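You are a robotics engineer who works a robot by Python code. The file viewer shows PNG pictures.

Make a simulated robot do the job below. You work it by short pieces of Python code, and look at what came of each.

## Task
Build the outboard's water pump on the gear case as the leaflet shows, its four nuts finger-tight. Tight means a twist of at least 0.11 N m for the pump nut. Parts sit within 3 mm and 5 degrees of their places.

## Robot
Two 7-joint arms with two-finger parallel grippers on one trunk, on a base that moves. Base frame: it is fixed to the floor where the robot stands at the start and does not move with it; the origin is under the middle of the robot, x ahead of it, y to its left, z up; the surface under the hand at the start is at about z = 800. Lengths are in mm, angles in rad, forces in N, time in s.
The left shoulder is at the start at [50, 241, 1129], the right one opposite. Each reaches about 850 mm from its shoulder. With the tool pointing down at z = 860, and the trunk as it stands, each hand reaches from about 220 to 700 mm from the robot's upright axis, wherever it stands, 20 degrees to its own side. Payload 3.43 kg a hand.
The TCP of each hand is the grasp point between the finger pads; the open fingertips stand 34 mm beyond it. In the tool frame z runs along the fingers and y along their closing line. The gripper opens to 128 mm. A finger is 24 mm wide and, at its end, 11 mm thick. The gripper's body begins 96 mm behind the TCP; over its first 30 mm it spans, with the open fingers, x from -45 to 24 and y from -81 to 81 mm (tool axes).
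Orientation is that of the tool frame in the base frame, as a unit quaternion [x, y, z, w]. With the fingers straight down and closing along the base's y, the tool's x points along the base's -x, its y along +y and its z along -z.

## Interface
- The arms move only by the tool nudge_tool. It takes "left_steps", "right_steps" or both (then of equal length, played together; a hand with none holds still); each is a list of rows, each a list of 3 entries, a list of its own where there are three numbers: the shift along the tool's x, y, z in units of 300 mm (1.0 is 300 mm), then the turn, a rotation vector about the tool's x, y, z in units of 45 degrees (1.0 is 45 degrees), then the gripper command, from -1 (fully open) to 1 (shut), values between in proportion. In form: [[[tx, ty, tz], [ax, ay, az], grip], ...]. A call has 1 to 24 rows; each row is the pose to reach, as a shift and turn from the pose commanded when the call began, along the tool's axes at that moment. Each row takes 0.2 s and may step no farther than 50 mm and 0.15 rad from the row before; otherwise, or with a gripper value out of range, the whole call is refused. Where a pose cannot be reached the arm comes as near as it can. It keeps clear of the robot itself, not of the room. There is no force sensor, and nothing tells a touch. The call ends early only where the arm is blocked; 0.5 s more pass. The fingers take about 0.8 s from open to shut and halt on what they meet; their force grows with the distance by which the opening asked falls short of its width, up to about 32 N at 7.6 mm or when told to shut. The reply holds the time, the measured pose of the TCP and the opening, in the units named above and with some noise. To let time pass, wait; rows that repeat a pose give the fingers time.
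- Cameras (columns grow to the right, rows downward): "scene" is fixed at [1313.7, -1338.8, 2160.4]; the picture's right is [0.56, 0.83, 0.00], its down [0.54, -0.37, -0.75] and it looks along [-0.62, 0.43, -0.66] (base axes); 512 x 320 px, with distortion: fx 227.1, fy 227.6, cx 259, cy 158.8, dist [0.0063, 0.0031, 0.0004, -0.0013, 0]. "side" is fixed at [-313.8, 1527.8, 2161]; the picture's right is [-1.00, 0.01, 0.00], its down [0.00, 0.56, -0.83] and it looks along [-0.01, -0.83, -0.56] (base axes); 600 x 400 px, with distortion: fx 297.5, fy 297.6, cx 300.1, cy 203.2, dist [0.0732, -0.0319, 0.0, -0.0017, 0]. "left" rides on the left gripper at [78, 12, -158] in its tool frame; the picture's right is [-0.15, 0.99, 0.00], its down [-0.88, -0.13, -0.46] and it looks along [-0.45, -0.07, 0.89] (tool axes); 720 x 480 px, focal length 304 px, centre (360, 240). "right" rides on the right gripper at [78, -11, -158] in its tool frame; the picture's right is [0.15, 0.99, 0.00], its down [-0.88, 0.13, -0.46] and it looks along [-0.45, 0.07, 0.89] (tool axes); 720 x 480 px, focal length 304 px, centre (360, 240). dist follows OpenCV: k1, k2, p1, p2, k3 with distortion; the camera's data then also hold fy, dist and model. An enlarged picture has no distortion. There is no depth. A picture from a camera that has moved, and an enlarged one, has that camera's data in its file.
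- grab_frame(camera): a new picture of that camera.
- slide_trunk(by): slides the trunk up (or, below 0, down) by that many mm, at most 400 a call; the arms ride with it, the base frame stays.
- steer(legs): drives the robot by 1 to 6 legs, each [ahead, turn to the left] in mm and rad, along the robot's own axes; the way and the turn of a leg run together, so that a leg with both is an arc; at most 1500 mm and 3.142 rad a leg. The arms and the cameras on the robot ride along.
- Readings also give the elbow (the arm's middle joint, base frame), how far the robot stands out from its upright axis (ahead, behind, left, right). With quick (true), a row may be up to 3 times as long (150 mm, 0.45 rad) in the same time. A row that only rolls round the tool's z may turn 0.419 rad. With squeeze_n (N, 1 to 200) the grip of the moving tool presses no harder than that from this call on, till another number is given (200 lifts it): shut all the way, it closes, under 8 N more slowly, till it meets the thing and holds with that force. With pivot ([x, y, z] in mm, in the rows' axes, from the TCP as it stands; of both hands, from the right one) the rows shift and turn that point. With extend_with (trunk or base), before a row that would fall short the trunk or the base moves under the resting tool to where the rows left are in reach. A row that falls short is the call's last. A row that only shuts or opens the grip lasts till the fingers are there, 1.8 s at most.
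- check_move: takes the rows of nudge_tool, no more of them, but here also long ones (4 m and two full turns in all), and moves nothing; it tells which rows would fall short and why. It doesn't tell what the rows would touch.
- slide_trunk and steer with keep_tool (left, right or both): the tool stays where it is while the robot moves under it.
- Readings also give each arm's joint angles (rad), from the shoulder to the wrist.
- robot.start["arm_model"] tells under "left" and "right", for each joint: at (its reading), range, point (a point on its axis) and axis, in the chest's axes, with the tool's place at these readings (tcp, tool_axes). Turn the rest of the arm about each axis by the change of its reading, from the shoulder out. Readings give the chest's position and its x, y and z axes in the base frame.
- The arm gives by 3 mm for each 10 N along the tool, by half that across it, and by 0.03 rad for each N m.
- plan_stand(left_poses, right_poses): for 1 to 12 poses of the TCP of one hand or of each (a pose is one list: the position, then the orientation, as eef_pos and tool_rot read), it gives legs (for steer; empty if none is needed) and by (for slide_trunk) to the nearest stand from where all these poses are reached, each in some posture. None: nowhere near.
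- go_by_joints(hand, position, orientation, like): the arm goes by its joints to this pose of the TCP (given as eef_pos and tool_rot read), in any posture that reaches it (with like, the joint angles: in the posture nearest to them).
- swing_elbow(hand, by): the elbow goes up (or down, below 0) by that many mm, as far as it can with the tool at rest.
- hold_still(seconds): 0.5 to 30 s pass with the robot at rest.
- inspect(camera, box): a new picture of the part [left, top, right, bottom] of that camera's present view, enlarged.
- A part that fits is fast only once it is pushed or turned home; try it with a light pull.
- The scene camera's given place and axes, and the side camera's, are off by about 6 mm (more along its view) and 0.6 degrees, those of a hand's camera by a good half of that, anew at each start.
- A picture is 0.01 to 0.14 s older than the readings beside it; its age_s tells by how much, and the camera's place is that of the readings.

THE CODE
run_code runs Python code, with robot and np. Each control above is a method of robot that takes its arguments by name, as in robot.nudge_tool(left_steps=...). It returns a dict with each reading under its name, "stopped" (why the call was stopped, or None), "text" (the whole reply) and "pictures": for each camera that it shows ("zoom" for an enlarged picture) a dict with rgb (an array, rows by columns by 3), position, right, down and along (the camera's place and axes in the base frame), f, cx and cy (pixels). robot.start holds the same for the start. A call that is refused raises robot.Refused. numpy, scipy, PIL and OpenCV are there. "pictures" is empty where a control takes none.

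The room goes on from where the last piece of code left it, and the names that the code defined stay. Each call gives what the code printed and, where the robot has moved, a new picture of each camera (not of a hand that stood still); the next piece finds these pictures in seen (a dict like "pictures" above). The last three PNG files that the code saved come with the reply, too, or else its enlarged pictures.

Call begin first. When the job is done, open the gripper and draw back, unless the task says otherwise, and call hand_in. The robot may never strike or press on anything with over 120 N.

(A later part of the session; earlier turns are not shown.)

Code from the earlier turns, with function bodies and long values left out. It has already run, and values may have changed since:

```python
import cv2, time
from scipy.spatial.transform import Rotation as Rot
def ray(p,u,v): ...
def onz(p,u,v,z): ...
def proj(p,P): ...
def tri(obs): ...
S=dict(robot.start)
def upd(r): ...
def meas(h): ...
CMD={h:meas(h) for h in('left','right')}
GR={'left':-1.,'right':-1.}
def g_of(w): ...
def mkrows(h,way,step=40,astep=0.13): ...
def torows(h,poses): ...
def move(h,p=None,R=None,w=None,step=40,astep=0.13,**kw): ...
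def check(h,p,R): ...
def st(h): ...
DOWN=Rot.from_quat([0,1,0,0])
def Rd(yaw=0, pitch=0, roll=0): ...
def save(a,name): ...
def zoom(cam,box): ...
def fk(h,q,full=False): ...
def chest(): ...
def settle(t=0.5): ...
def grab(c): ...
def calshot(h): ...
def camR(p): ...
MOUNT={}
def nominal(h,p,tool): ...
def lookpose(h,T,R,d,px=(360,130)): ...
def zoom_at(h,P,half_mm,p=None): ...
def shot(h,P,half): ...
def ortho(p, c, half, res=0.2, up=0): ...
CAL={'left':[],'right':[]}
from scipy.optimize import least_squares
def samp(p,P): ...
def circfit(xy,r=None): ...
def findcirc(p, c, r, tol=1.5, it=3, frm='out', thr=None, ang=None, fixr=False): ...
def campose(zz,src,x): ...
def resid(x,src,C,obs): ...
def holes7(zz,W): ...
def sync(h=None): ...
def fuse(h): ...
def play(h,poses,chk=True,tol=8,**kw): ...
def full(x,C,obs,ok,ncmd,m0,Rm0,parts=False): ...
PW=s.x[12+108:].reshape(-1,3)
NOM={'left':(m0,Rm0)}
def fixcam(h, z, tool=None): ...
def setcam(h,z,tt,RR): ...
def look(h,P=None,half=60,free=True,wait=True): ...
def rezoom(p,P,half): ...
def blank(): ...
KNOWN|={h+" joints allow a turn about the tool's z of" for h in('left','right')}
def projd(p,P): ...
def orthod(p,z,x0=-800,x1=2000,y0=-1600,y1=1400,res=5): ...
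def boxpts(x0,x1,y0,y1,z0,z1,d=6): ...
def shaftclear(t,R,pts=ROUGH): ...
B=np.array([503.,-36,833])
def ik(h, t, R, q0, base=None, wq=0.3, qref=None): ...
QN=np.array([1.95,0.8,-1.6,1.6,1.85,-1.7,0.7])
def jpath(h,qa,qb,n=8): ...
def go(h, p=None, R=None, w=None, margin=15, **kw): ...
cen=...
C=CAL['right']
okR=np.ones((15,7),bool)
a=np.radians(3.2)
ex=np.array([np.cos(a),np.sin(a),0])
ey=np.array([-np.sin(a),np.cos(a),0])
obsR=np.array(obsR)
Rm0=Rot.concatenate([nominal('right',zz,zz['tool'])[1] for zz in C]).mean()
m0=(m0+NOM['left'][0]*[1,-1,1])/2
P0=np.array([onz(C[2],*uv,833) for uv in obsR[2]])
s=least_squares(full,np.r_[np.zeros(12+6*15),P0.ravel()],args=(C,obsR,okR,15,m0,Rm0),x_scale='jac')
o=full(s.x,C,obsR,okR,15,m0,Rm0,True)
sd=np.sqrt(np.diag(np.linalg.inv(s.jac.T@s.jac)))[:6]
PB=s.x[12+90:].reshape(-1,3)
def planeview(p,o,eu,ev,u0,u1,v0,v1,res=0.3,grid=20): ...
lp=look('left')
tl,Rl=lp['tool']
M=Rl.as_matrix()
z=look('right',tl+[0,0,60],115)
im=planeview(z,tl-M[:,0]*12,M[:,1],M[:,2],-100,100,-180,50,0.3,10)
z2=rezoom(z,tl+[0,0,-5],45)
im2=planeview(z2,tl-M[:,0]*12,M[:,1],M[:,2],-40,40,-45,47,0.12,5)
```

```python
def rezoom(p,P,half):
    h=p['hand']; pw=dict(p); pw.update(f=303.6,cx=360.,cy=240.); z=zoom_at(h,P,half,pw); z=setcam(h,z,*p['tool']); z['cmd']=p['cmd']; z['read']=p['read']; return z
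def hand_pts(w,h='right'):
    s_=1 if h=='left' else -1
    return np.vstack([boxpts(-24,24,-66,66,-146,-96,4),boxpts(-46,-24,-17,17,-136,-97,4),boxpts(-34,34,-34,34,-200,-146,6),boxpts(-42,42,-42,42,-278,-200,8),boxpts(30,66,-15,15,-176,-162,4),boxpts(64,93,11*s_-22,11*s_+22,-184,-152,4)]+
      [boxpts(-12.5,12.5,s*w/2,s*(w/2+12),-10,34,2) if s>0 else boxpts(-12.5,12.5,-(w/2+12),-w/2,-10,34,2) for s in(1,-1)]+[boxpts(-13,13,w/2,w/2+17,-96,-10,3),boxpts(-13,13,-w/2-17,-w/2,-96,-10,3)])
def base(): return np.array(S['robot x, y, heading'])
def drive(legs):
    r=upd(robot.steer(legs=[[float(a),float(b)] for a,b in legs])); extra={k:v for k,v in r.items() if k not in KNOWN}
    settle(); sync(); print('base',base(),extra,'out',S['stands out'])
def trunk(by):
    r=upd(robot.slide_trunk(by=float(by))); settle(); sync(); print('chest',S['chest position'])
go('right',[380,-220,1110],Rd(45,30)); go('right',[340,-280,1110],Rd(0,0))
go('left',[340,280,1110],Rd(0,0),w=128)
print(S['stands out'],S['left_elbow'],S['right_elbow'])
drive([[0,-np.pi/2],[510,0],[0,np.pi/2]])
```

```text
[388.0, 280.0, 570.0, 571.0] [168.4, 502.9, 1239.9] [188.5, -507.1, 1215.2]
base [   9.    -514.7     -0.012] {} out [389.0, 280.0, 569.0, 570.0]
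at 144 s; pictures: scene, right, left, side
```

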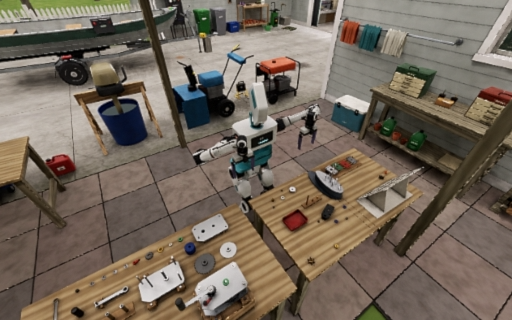

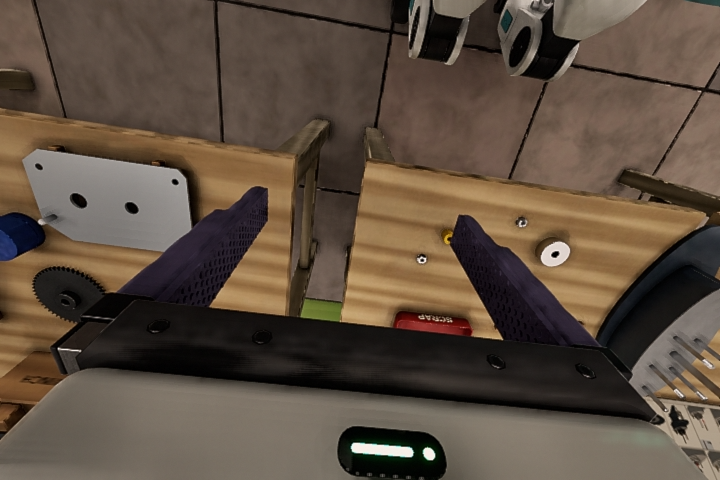

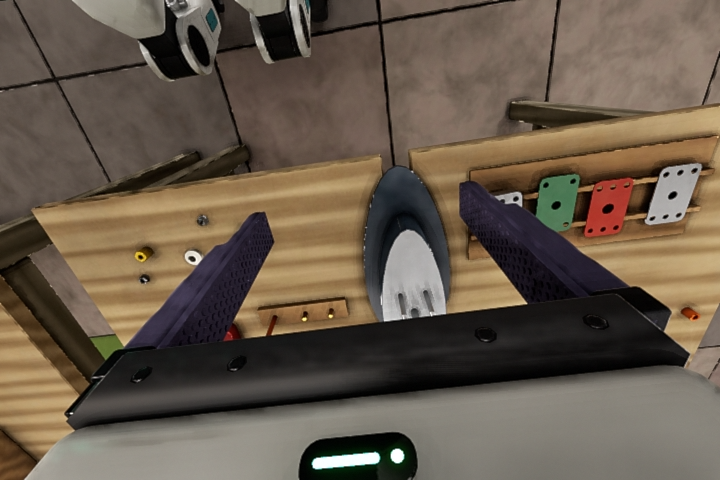

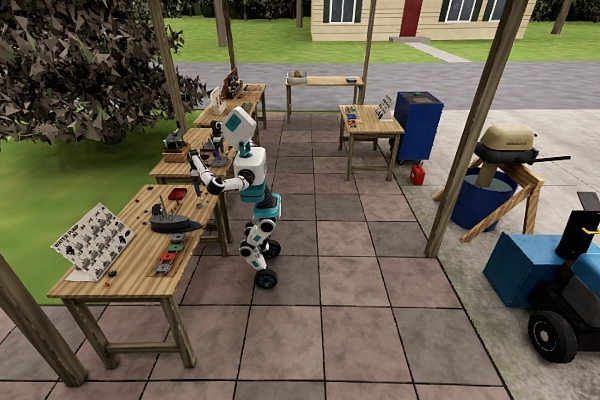

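```python
pl=look('left'); pr=look('right',wait=False)
print('knees',tri([(pl,185,78),(pr,437,64)]),tri([(pl,290,60),(pr,540,80)]))
z=rezoom(pl,PW[0],60); print(findcirc(z,PW[0],6.9,3.5), PW[0])
go('right',[450,-560,1000],Rd(-10,10)); n1=look('right',[490,-560,805],110)
go('right',[400,-700,960],Rd(35,40)); n2=look('right',[490,-560,805],90)
save(n1['rgb'],'o.png'); save(n2['rgb'],'o2.png')
```

```text
knees (array([ 196.225, -640.474,  442.29 ]), [1.7, 1.7]) (array([ 197.904, -383.853,  438.683]), [0.75, 0.75])
(array([504.687, 219.573, 819.81 ]), np.float64(6.868743587388369), np.float64(0.033018075061324925)) [505.104 222.468 819.81 ]
Traceback (most recent call last):
  File "code34", line 5, in <module>
    go('right',[400,-700,960],Rd(35,40)); n2=look('right',[490,-560,805],90)
    ~~^^^^^^^^^^^^^^^^^^^^^^^^^^^^^^^^^^
  File "code29", line 7, in go
    return move(h,p,R,w,**kw)
  File "code3", line 44, in move
    return play(h,mkrows(h,[(p,R,g)],step,astep),**kw)
  File "code19", line 18, in play
    if 'every row is in reach' not in t: raise RuntimeError('not in reach: '+t)
                                         ^^^^^^^^^^^^^^^^^^^^^^^^^^^^^^^^^^^^^^
RuntimeError: not in reach: right hand would fall short: row 8 (row 8: joint 4 at its end (1 is at the shoulder); short by 10.0 mm and 0.052 rad; the last pose is in reach with the trunk moved by -50.0 mm; with extend_with the robot looks for a place from which the rows are in reach)
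at 147 s; pictures: scene, right, side, 334_zoom.png, 339_zoom.png
```

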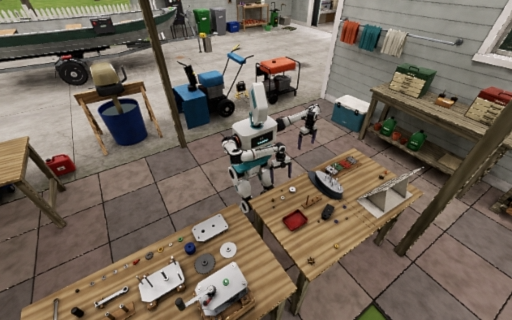

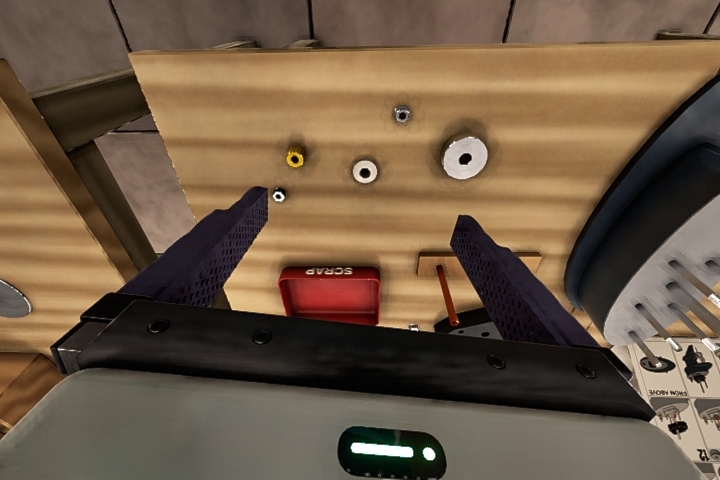

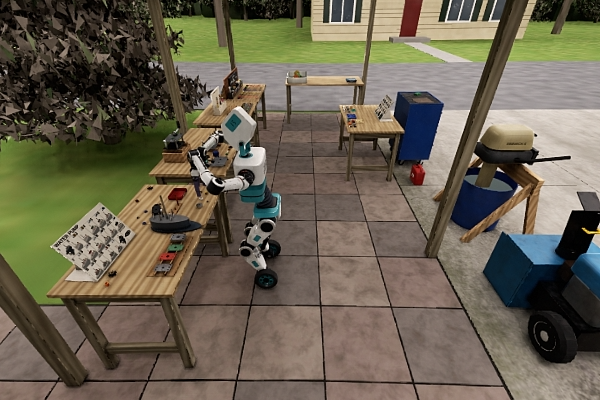

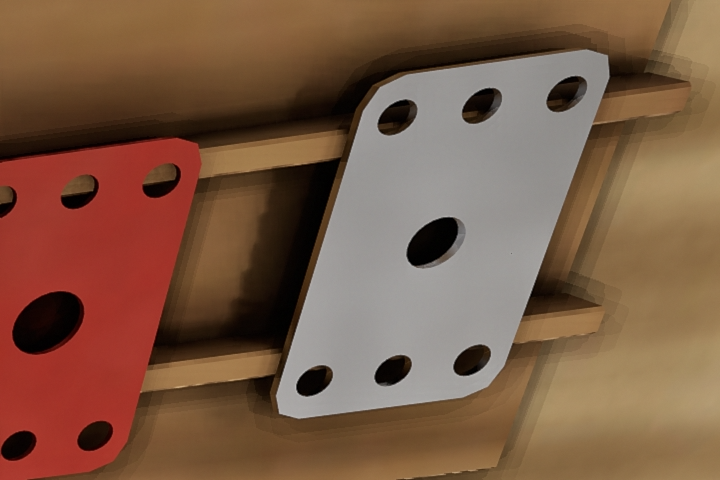

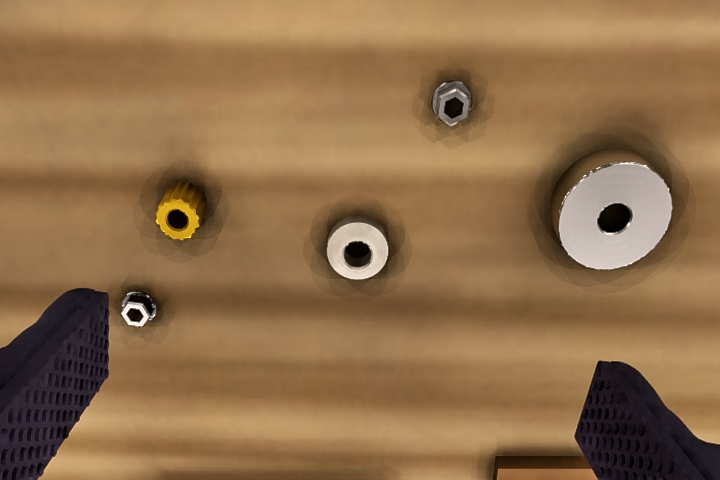

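```python
go('right',[450,-760,1080],Rd(0,0))
go('left',[420,-330,1060],Rd(-45,20)); go('left',[450,-450,950],Rd(-75,42)); n2=look('left',[480,-560,805],85)
save(n2['rgb'],'o.png')
```

```text
at 152 s; pictures: scene, right, left, side, o.png
```

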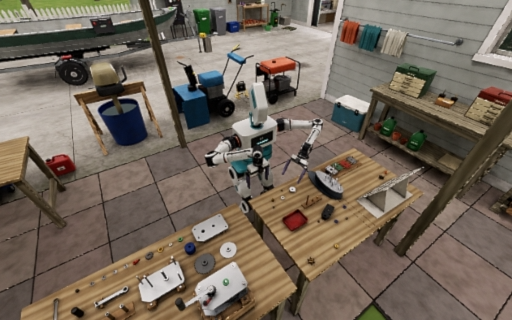

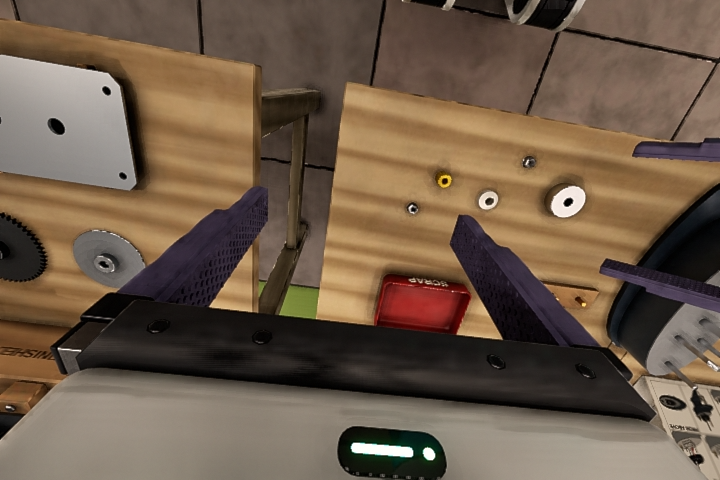

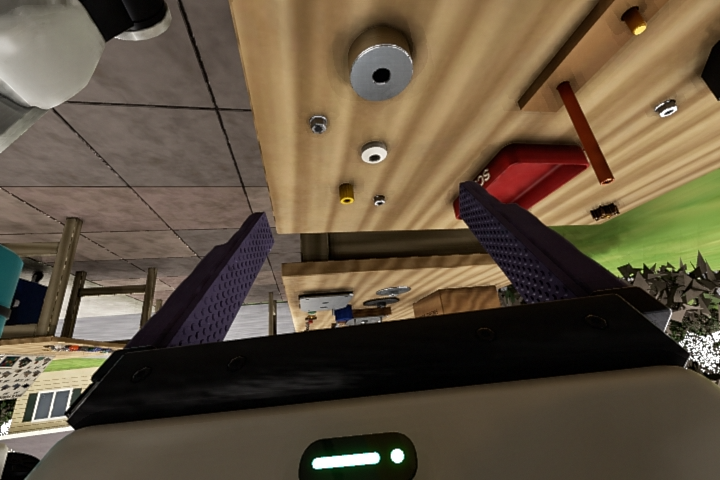

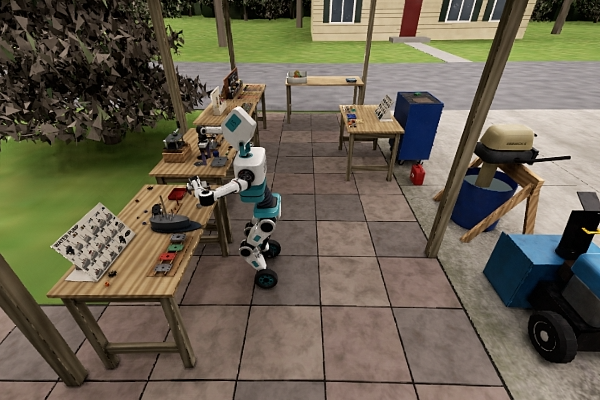

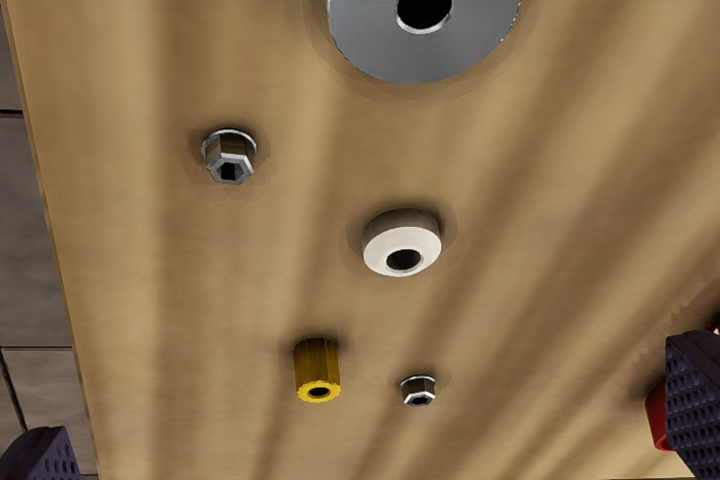

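```python
wl=look('left',wait=False,free=False)
PART={}
for n,a,b,pp in [('coupler',(177,218),(319,391),n2),('slinger',(358,254),(404,259),n2),('nutA',(454,108),(231,171),n2),('nutB',(135,315),(419,399),n2),('cup',(615,218),(381,75),wl)]:
    X,e=tri([(n1,*a),(pp,*b)]); PART[n]=X; print(n,X,e)
def elev(p,c,hw=20,z0=-30,z1=12,res=0.12,grid=5,zabs=True):
    # picture laid on the upright plane through c that faces the camera; numbers are base z
    c=np.array(c,float); d=c-p['position']; d[2]=0; d/=np.linalg.norm(d); eu=np.array([d[1],-d[0],0])
    return planeview(p,np.array([c[0],c[1],0]),eu,np.array([0,0,-1.]),-hw,hw,-(c[2]+z1),-(c[2]+z0),res,grid)
ims=[]
for n,hw in [('coupler',16),('slinger',18),('nutA',14),('cup',30)]:
    zz=rezoom(wl,PART[n]-[0,0,6],35); ims.append(elev(zz,PART[n],hw,-44,20,0.12))
h_=min(i.shape[0] for i in ims); save(np.hstack([i[:h_] for i in ims]),'o.png')
ims=[]
for n,hw in [('coupler',16),('slinger',18),('nutA',14),('cup',30)]:
    ims.append(planeview(n1,PART[n],np.array([0,-1.,0]),np.array([-1.,0,0]),-hw,hw,-28,28,0.12,5))
save(np.hstack(ims),'o2.png')
```

```text
coupler [ 472.002 -638.694  821.099] [0.81, 0.81]
slinger [ 494.772 -561.11   811.594] [0.6, 0.6]
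nutA [ 432.638 -520.486  810.251] [0.58, 0.58]
nutB [ 524.741 -670.654  808.812] [0.19, 0.19]
cup [ 476.632 -450.712  819.942] [0.04, 0.04]
at 152 s; pictures: o.png, o2.png
```

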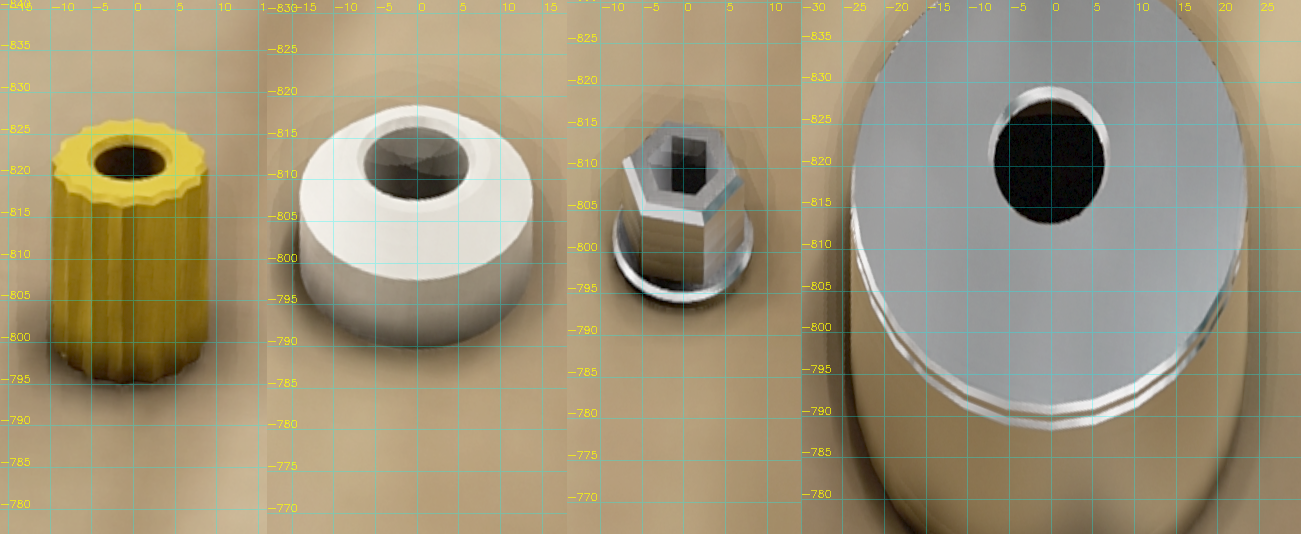

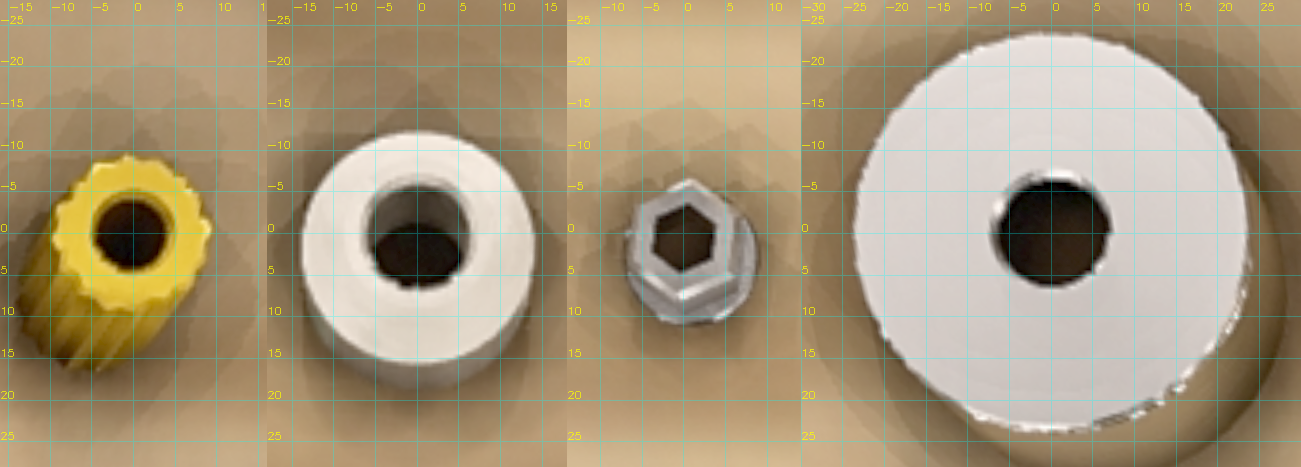

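```python
def rb(p,R=None):
    # robot-relative pose to base frame
    x,y,a=base(); Z=Rot.from_euler('z',a); return Z.apply(p)+[x,y,0], (Z*(DOWN if R is None else R))
def tuck(h):
    p,R=rb([340,280 if h=='left' else -280,1110+S['chest position'][2]-1129]); go(h,p,R)
go('left',[420,-330,1080],Rd(-45,20)); tuck('left'); tuck('right')
drive([[0,np.radians(40)-base()[2]],[170,0]])
```

```text
base [ 139.3   -407.7      0.693] {} out [387.0, 280.0, 572.0, 567.0]
at 160 s; pictures: scene, right, left, side
```

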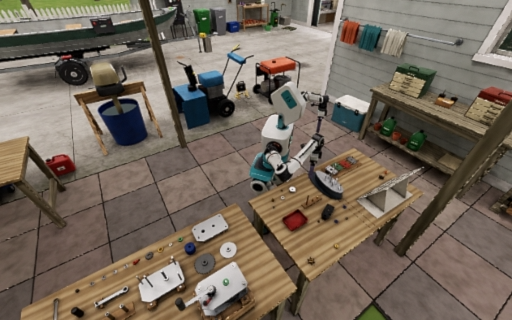

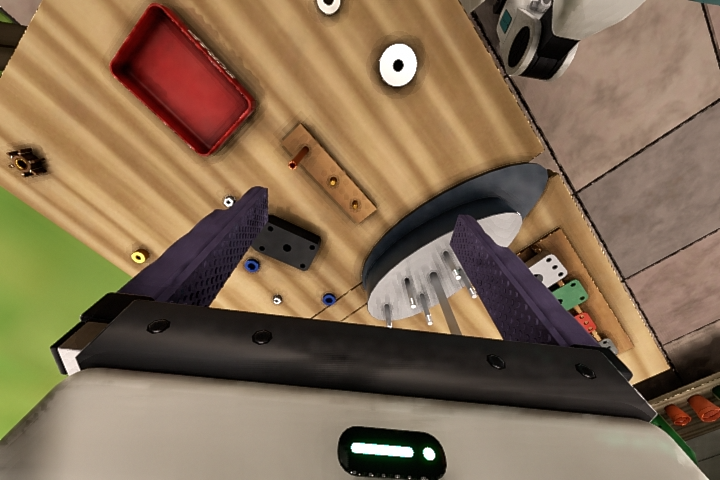

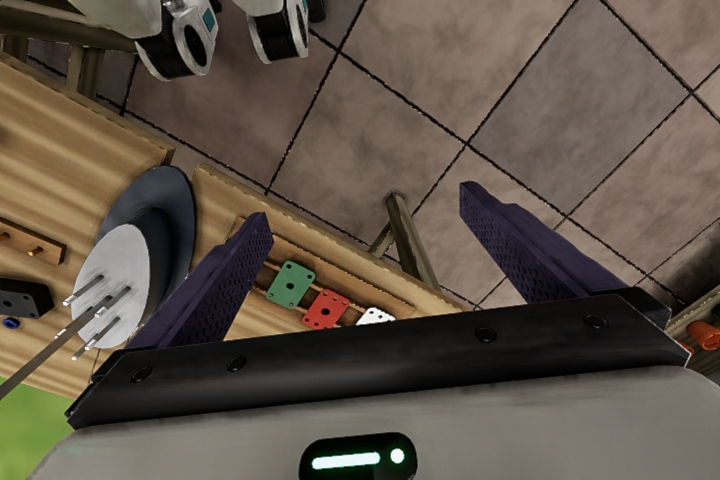

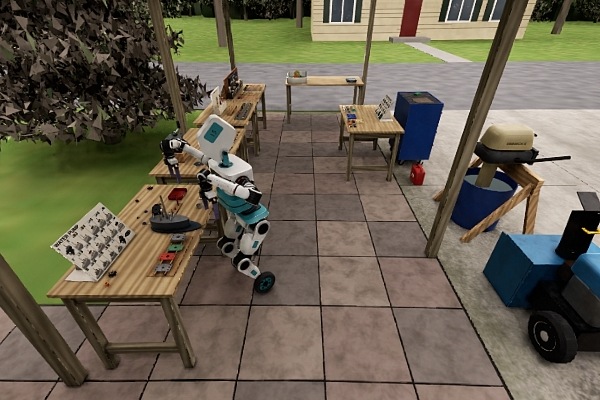

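```python
TH=25.
def Rg(al,th=TH): return Rd(al+180,-th)          # camera over the fingertips; fingers point toward azimuth al
def tcp_for(xy,zc,al,th=TH,d=6):
    R=Rg(al,th); a=np.radians(al); corner=np.array([xy[0]-d*np.cos(a),xy[1]-d*np.sin(a),zc])
    return corner-R.apply([-12,0,34]),R
def ikb(h,t,R,base_=None):
    out=[]
    for q7 in(-2.4,0,2.4):
        q0=QN.copy(); q0[6]=q7; q,e=ik(h,t,R,q0,base_)
        if e<0.5 and not any(abs(q[6]-o[6])<0.5 for o in out): out.append(q)
    return [np.round(o,2) for o in out]
for al in(-20,0,20):
    for zc in(802,880):
        print('bush',al,zc,ikb('right',*tcp_for((992,-524),zc,al)))
for al in(45,60,75,90,110):
    for zc in(877,945):
        t,R=tcp_for((711,-198),zc,al); print('rod',al,zc,shaftclear(t,R,hand_pts(28)),ikb('right',t,R))
```

```text
bush -20 802 [array([ 1.55,  0.98, -1.86,  0.9 ,  1.36, -1.09, -2.06])]
bush -20 880 [array([ 1.72,  1.01, -1.85,  0.94,  1.35, -1.25, -2.11])]
bush 0 802 [array([ 1.55,  1.09, -1.84,  0.98,  1.45, -0.97, -2.46])]
bush 0 880 [array([ 1.71,  1.12, -1.81,  1.03,  1.42, -1.15, -2.49])]
bush 20 802 [array([ 1.44,  1.15, -1.65,  0.95,  1.57, -0.94, -2.97])]
bush 20 880 [array([ 1.68,  1.17, -1.75,  0.99,  1.58, -1.1 , -2.97])]
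rod 45 877 (0.0, 876.8) [array([ 1.68,  0.79, -1.72,  1.78,  1.28, -1.22, -2.18])]
rod 45 945 (0.0, 944.8) [array([ 1.81,  0.79, -1.68,  1.75,  1.4 , -1.32, -2.24])]
rod 60 877 (8.4, 876.8) [array([ 1.67,  0.85, -1.71,  1.75,  1.38, -1.13, -2.54])]
rod 60 945 (10.2, 944.8) [array([ 1.78,  0.84, -1.65,  1.73,  1.49, -1.25, -2.58])]
rod 75 877 (18.0, 876.8) [array([ 1.64,  0.88, -1.68,  1.69,  1.52, -1.09, -2.93])]
rod 75 945 (22.8, 944.8) [array([ 1.75,  0.87, -1.61,  1.67,  1.61, -1.23, -2.95])]
rod 90 877 (33.6, 876.8) [array([ 1.95,  0.8 , -2.13,  1.59,  1.94, -0.87,  2.89])]
rod 90 945 (36.4, 944.8) [array([ 2.18,  0.74, -2.27,  1.57,  2.16, -0.92,  2.81])]
rod 110 877 (56.2, 876.8) [array([ 1.8 ,  0.79, -1.94,  1.41,  2.06, -1.06,  2.38])]
rod 110 945 (56.2, 944.8) [array([ 1.94,  0.78, -1.96,  1.38,  2.14, -1.17,  2.4 ])]
at 160 s; pictures: none, as the robot has not moved
```

```python
def go(h,p=None,R=None,w=None,margin=15,spin=0,zmin=835,step=40,**kw):
    p0,R0=CMD[h]; p=p0 if p is None else np.array(p,float); R=R0 if R is None else R
    g=GR[h] if w is None else g_of(w); rv=(R0.inv()*R).as_rotvec()
    n=1
    while True:
        poses=[(p0+(p-p0)*i/n,R0*Rot.from_rotvec(rv*i/n)*Rot.from_rotvec([0,0,2*np.pi*spin*i/n]),g) for i in range(n+1)]
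        if np.linalg.norm(p-p0)/n<=step and (np.linalg.norm(rv+[0,0,2*np.pi*spin])<3*n or spin==0) and max((a[1].inv()*b[1]).magnitude() for a,b in zip(poses,poses[1:]))<=0.135 and n>=abs(spin)*20: break
        n+=1
    pts=hand_pts(max(S[h+'_gripper_width'],(1-g)*64),h)
    for pp,RR,_ in poses[1:]:
        c,zm=shaftclear(pp,RR,pts)
        if c<margin or zm<zmin: raise RuntimeError(f'path too close at {pp}: shaft {c}, lowest {zm}')
    return play(h,poses[1:],**kw)
go('right',[760,-500,1020],Rd(20,20))
go('right',[900,-524,930],Rd(0,42)); b1=look('right',[992,-524,807],40)
go('right',[850,-524,990],Rd(0,15)); go('right',[820,-524,990],Rd(90,0))
t,R=tcp_for((992,-524),880,0); go('right',[860,-524,970],Rd(170,-10)); go('right',t,R,w=45); b2=look('right',[992,-524,807],35); st('right')
save(np.hstack([b1['rgb'],b2['rgb']]),'o.png')
```

```text
right t 172.0 pos [ 983.6 -524.   914.1] err [ 0.914  0.125 -1.41 ] rot err deg [-0.115  0.052  0.064] w 45.4 q [1.609, 1.131, -1.644, 1.035, 1.347, -1.189, -2.494]
at 172 s; pictures: scene, right, side, o.png
```

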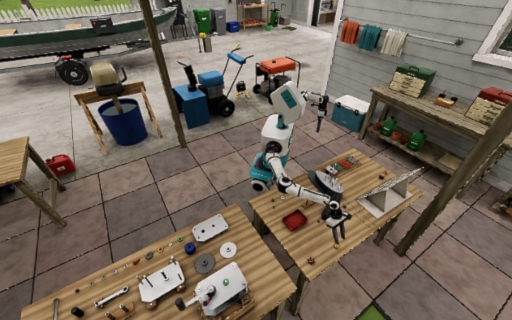

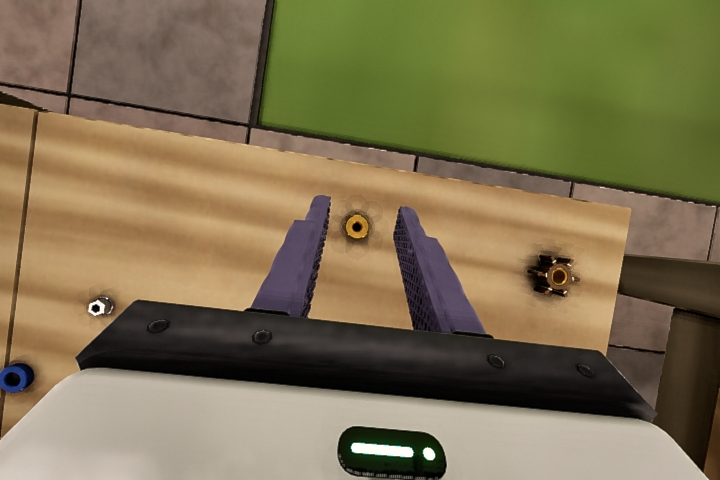

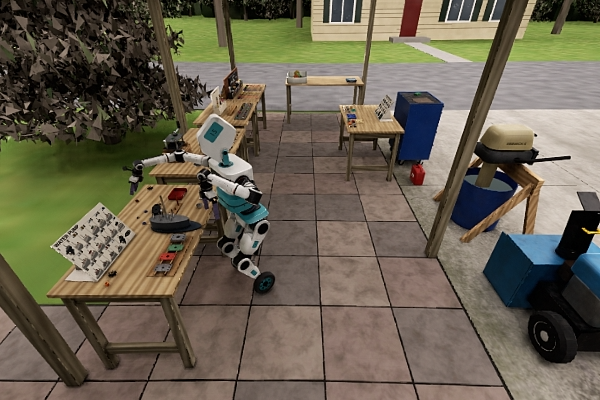

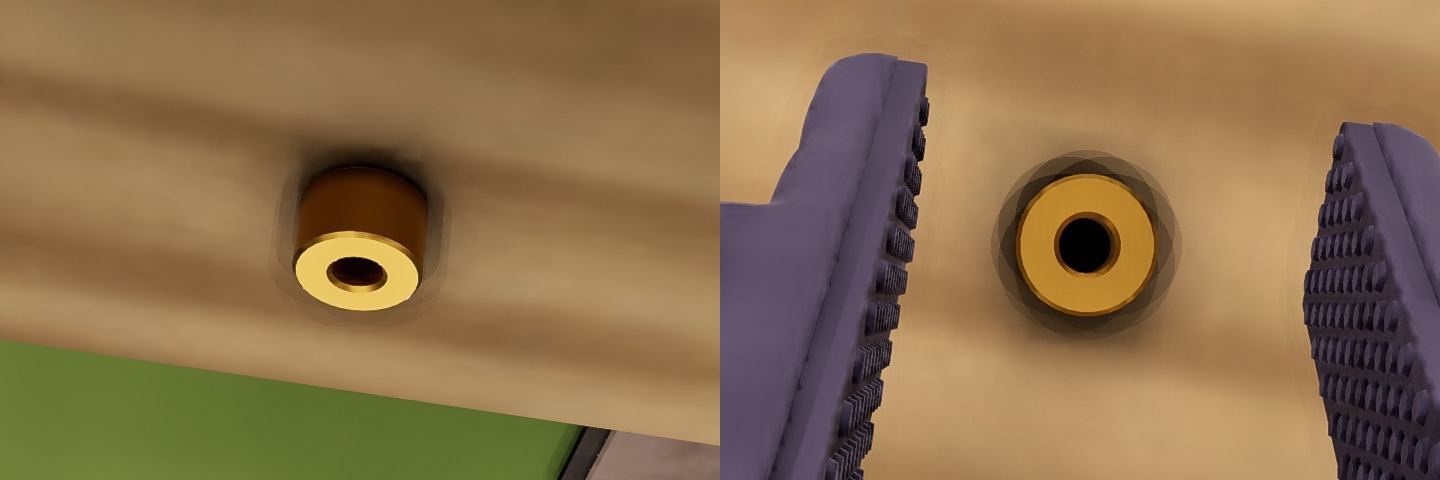

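```python
X,e=tri([(b1,357,274),(b2,1087-720,243)]); print(X,e)
for r_,fr in((4.3,'in'),(5.3,'out'),(11.2,'out')): print(findcirc(b2,X,r_,0.8,frm=fr))
def draw(p,pts=(),circs=(),lines=(),sc=1,gamma=1.0):
    im=cv2.resize(p['rgb'],None,fx=sc,fy=sc,interpolation=cv2.INTER_CUBIC) if sc!=1 else p['rgb'].copy()
    if gamma!=1: im=(255*(im/255.)**gamma).astype(np.uint8)
    I=lambda P:np.round((proj(p,np.array(P,float))*sc-.5)*16).astype(np.int32)
    for P in pts: cv2.circle(im,tuple(int(v) for v in I(P)),32,(255,0,0),-1,cv2.LINE_AA,4)
    for c in circs:
        A=np.linspace(0,2*np.pi,49); cv2.polylines(im,[I(np.array(c[0])+c[1]*np.stack([np.cos(A),np.sin(A),0*A],1))],False,c[2] if len(c)>2 else (0,255,0),1,cv2.LINE_AA,4)
    for L in lines: cv2.polylines(im,[I(L)],False,(0,255,255),1,cv2.LINE_AA,4)
    return im
def padlines(p,w):
    t,R=p['tool']; return [R.apply([(12,s*w/2,0),(12,s*w/2,34),(-12,s*w/2,34),(-12,s*w/2,0)])+t for s in(1,-1)]+[R.apply([(12,s*(w/2+12),0),(12,s*(w/2+12),34),(12,s*w/2,34)])+t for s in(1,-1)]
z=rezoom(b2,b2['tool'][0]+[8,0,-15],32)
save(np.hstack([draw(z,lines=padlines(z,S['right_gripper_width'])),elev(b1,X,16,-28,12,40/480)]),'o.png')
```

```text
[ 991.24  -524.371  814.448] [0.37, 0.37]
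(array([ 990.846, -524.426,  814.448]), np.float64(4.0490610672149145), np.float64(0.09219753886653148))
(array([ 990.952, -524.837,  814.448]), np.float64(5.145460662705028), np.float64(0.0028399117006436825))
(array([ 990.921, -524.757,  814.448]), np.float64(10.913815662409375), np.float64(0.041169727468191475))
at 172 s; pictures: o.png
```

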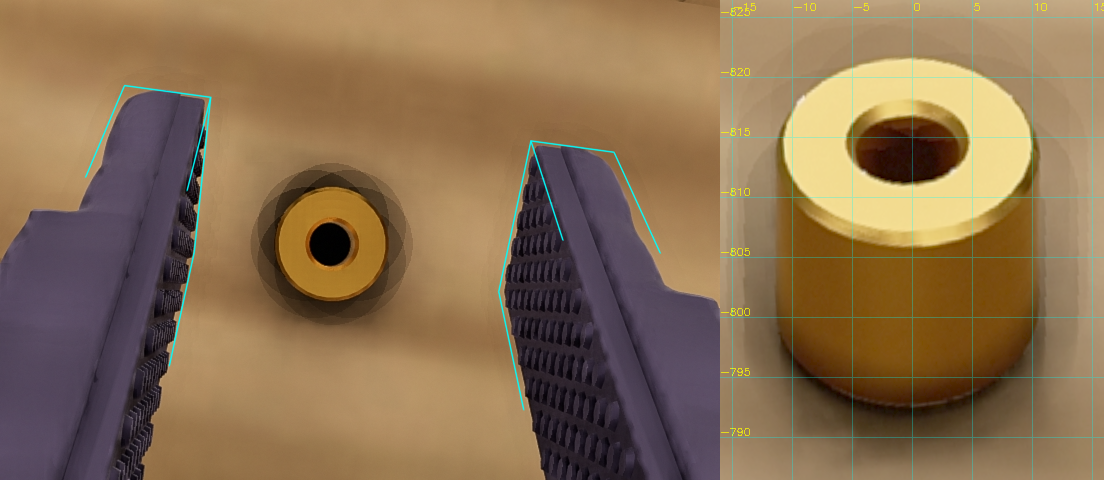

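```python
def grip(h,w,n=1,**kw):
    p,R=CMD[h]; return play(h,[(p,R,g_of(w))]*n,chk=False,**kw)
def totool(p,P): t,R=p['tool']; return R.inv().apply(np.array(P,float)-t)
def fromtool(p,g): t,R=p['tool']; return R.apply(g)+t
c=findcirc(b2,X,5.3,0.8)[0]; c[2]=814
t,R=tcp_for(c,822,0); move('right',t,R,w=36)
z=look('right',c,30); c,_,_=findcirc(z,c,5.15,1.5); print(c); st('right')
t,R=tcp_for(c,802,0); move('right',t,R,step=6); settle(); st('right')
grip('right',0); z1=look('right',c,25,free=False); st('right'); c1=findcirc(z1,c,5.15,1.5); print(c1); gt=totool(z1,c1[0]); print('in tool',gt)
move('right',CMD['right'][0]+[0,0,40],step=10); z2=look('right',c+[0,0,40],25); c2=findcirc(z2,fromtool(z2,gt),5.15,1.5); print(c2,totool(z2,c2[0])); st('right')
save(np.hstack([z1['rgb'],z2['rgb']]),'o.png')
```

```text
[ 990.603 -525.015  814.   ]
right t 173.4 pos [ 981.9 -524.3  857.9] err [0.284 0.555 0.109] rot err deg [-0.126  0.041  0.076] w 36.3 q [1.497, 1.115, -1.686, 1.012, 1.367, -1.045, -2.463]
right t 175.1 pos [ 981.7 -524.1  836.9] err [ 0.59   0.915 -0.986] rot err deg [-0.137  0.042  0.087] w 36.3 q [1.454, 1.107, -1.688, 0.998, 1.368, -1.004, -2.454]
right t 176.1 pos [ 981.7 -524.1  836.9] err [ 0.59   0.915 -0.986] rot err deg [-0.137  0.042  0.087] w 20.5 q [1.454, 1.107, -1.688, 1.0, 1.368, -1.004, -2.454]
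(array([ 991.881, -524.372,  814.   ]), np.float64(5.142822921886193), np.float64(0.005387616725069044))
in tool [-0.993 -0.074 24.802]
(array([ 990.252, -523.874,  854.496]), np.float64(5.152188822442069), np.float64(0.0021366404064582234)) [-1.004 -0.075 24.797]
right t 177.8 pos [ 980.6 -522.4  877.2] err [-0.344  2.187 -0.491] rot err deg [-0.127  0.034  0.07 ] w 20.5 q [1.527, 1.133, -1.656, 1.044, 1.346, -1.101, -2.461]
at 178 s; pictures: scene, right, side, o.png
```

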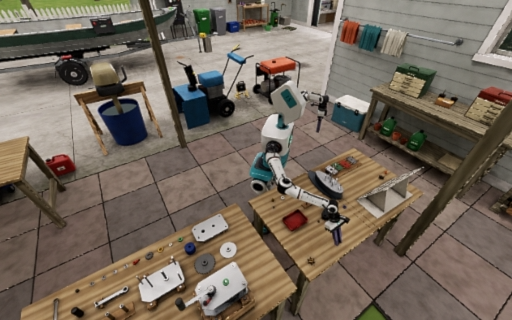

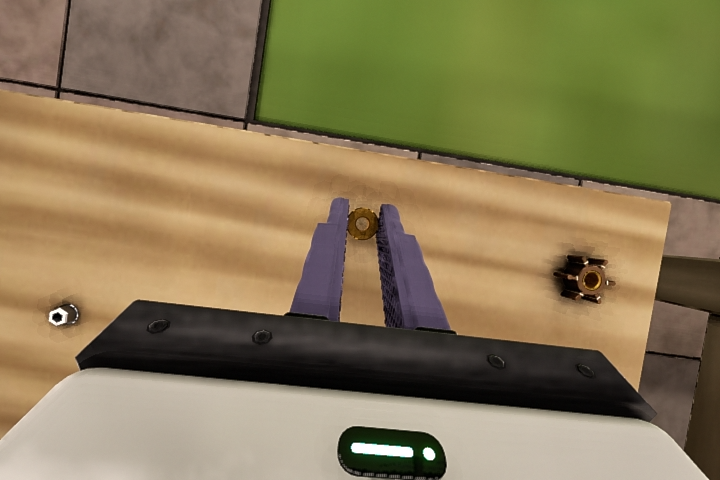

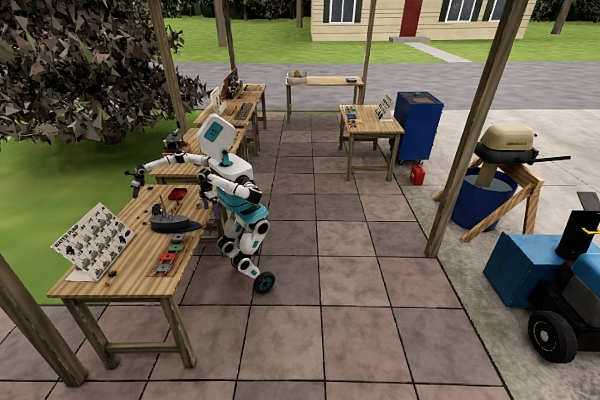

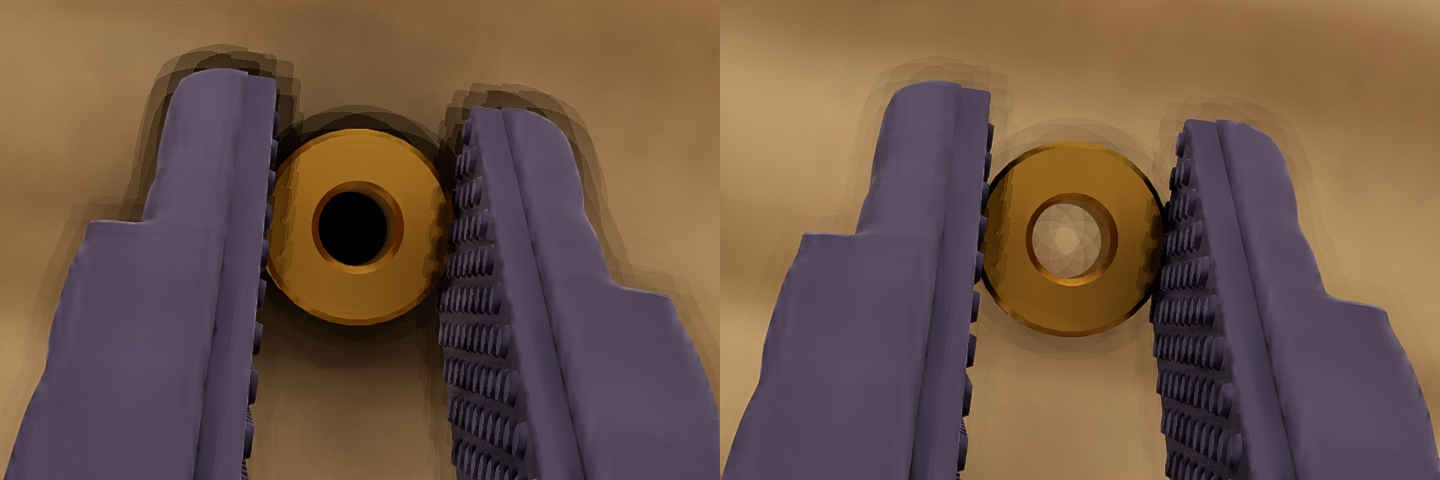

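```python
GT=totool(z2,c2[0])
def pose_for(g,P,R): return np.array(P,float)-R.apply(g),R
ROD=np.array([711.,-198,925])
go('right',[930,-510,960]); go('right',[820,-420,1020])
go('right',[780,-340,1020],Rg(105),spin=1); st('right')
go('right',*pose_for(GT,ROD+[0,0,14+40],Rg(105)))
go('right',*pose_for(GT,ROD+[0,0,14+10],Rg(105)),step=10)
z=look('right',ROD+[0,0,20],20); st('right')
c=findcirc(z,fromtool(z,GT),5.15,1.0); print(c,totool(z,c[0]))
```

```text
right t 187.9 pos [ 781.2 -340.6 1019.5] err [ 1.2 -0.6 -0.5] rot err deg [-0.253 -0.203  0.034] w 20.5 q [1.721, 1.096, -1.471, 1.379, 1.913, -1.518, 2.321]
right t 190.6 pos [ 713.1 -208.3  972.5] err [-0.486 -0.941  0.539] rot err deg [0.016 0.116 0.096] w 20.5 q [1.662, 0.838, -1.534, 1.452, 1.841, -1.304, 2.602]
(array([ 711.029, -198.363,  949.165]), np.float64(5.146516367553151), np.float64(0.005725043208527847)) [-1.03  -0.09  24.785]
at 191 s; pictures: scene, right, side, 418_zoom.png
```

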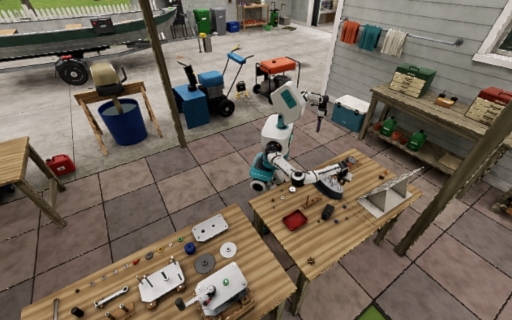

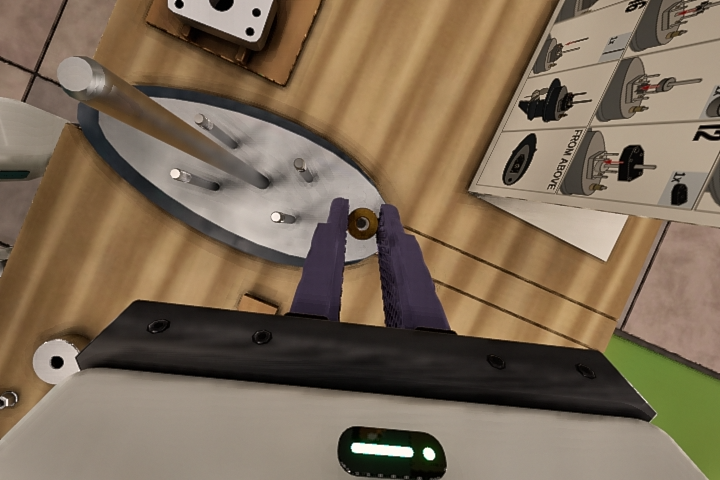

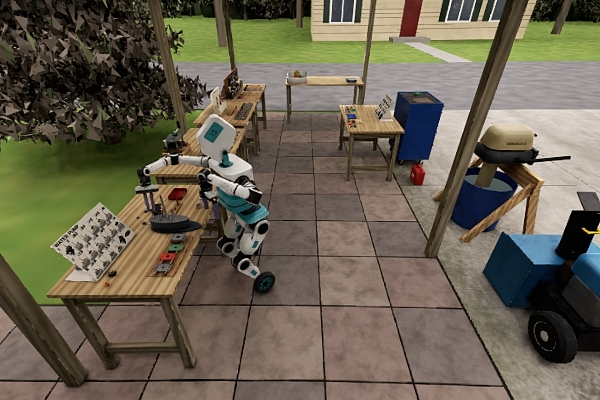

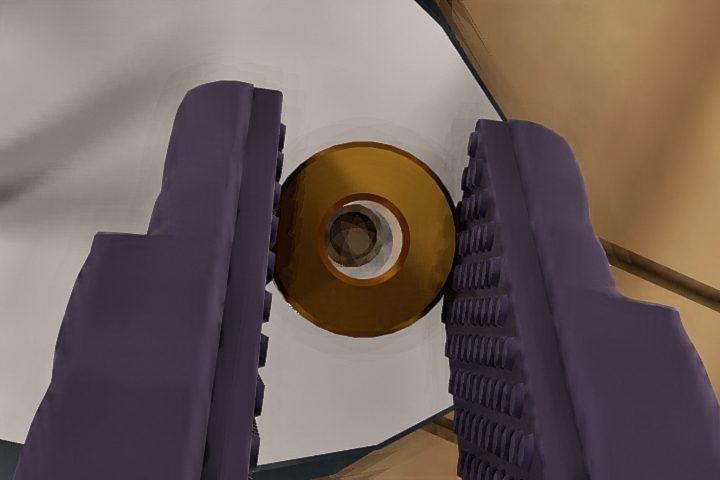

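```python
r0=onz(z,353,234,925); rc=findcirc(z,r0,3.0,0.6,frm='max'); print(rc,'offset',rc[0][:2]-c[0][:2])
w=look('right',wait=False,free=False)
zs_=rezoom(w,[619,-196,940],55); zt=rezoom(w,[619,-196.5,1063],15)
save(np.hstack([draw(z,circs=[(rc[0],rc[1]),(c[0],c[1]),(c[0]-[0,0,14],4.25,(255,0,0))],sc=2)[280:760,480:960],zs_['rgb'],zt['rgb'][:,150:570]]),'o.png')
```

```text
(array([ 710.954, -197.409,  925.   ]), np.float64(2.9437424514928576), np.float64(0.004337919801240542)) offset [-0.075  0.954]
at 191 s; pictures: o.png
```

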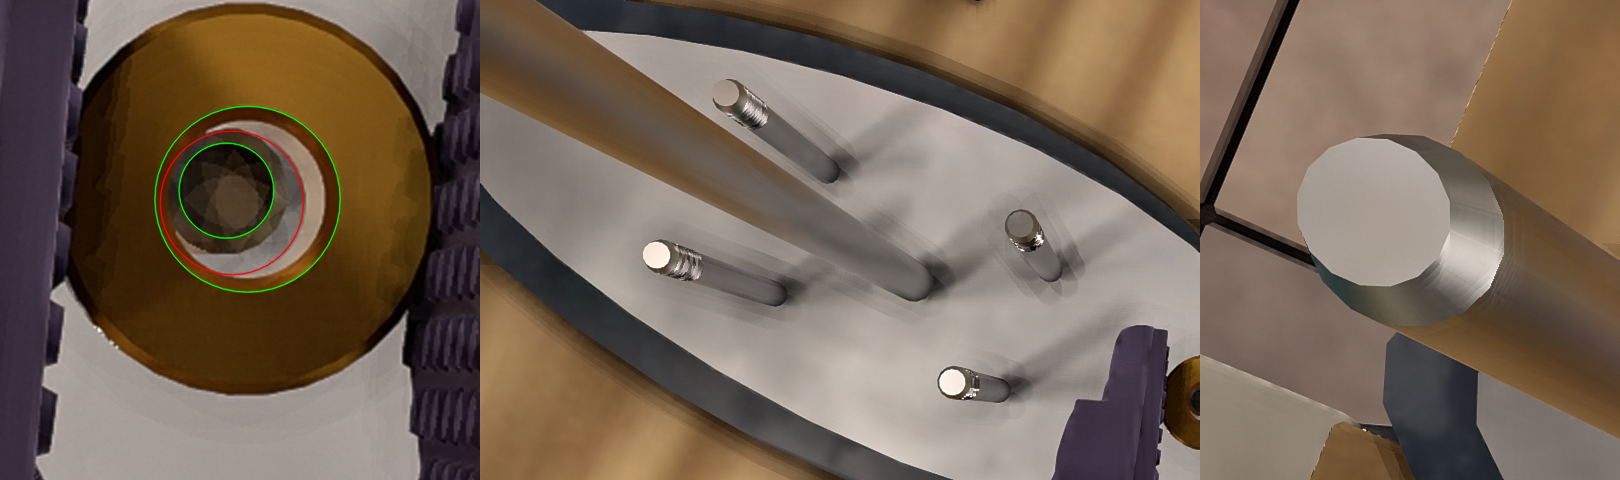

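```python
tops={}
for n,(u,v) in dict(A=(727-480,94),B=(657-480,257),C=(1020-480,223),D=(952-480,383)).items():
    cc=findcirc(zs_,onz(zs_,u,v,940),2.6,0.7,frm='max'); tops[n]=cc[0]; print(n,cc)
T=np.array([tops[k] for k in 'ABCD']); print(T.mean(0),np.linalg.norm(T[0]-T[2]),np.linalg.norm(T[1]-T[3]),np.linalg.norm(T[0]-T[1]),np.linalg.norm(T[2]-T[3]),np.degrees(np.arctan2(*(T[2]+T[3]-T[0]-T[1])[[1,0]])))
for zt_ in(1060,1062,1064,1066): print(findcirc(zt,onz(zt,150+1374-1200,212,zt_),4.0,0.7,frm='max'))
def shift(h,d,step=5,**kw): return move(h,CMD[h][0]+np.array(d,float),step=step,**kw)
shift('right',[*(rc[0][:2]-c[0][:2]),-6])
z=look('right',ROD+[0,0,15],15); c=findcirc(z,fromtool(z,GT),5.15,1.0); rc=findcirc(z,[*c[0][:2],925],2.95,0.7,frm='max'); print(c,rc,rc[0]-c[0])
cr=lambda im:im[180:780,420:1020]
save(np.hstack([cr(draw(z,sc=2,gamma=0.6)),cr(draw(z,circs=[(rc[0],rc[1]),(c[0],c[1]),(c[0]-[0,0,13],4.25,(255,0,0))],sc=2,gamma=0.6))]),'o.png')
```

```text
A (array([ 583.647, -175.142,  940.   ]), np.float64(2.9716609193714816), np.float64(0.02535176937279937))
B (array([ 582.862, -215.099,  940.   ]), np.float64(2.991957028504066), np.float64(0.00499358064680111))
C (array([ 655.29 , -176.445,  940.   ]), np.float64(3.2045628162024227), np.float64(0.0984077348330159))
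D (array([ 654.746, -216.504,  940.   ]), np.float64(3.0037385757617265), np.float64(0.0039896355790671745))
[ 619.136 -195.798  940.   ] 71.65489509800942 71.89823465850758 39.96519081229744 40.06310819591883 -1.0810409529444427
(array([ 614.467, -195.093, 1060.   ]), np.float64(4.714442085200726), np.float64(0.02687184507353768))
(array([ 616.345, -195.342, 1062.   ]), np.float64(4.607596953476938), np.float64(0.03455495928194541))
(array([ 618.217, -195.596, 1064.   ]), np.float64(4.506162195962121), np.float64(0.0342865146477247))
(array([ 620.093, -195.849, 1066.   ]), np.float64(4.405858903356149), np.float64(0.003955860491908769))
(array([ 711.375, -196.849,  943.043]), np.float64(4.826096830083109), np.float64(0.11633743123882789)) (array([ 711.06 , -196.738,  925.   ]), np.float64(2.5651559763799923), np.float64(0.26952675873676024)) [ -0.315   0.111 -18.043]
at 192 s; pictures: scene, right, side, o.png
```

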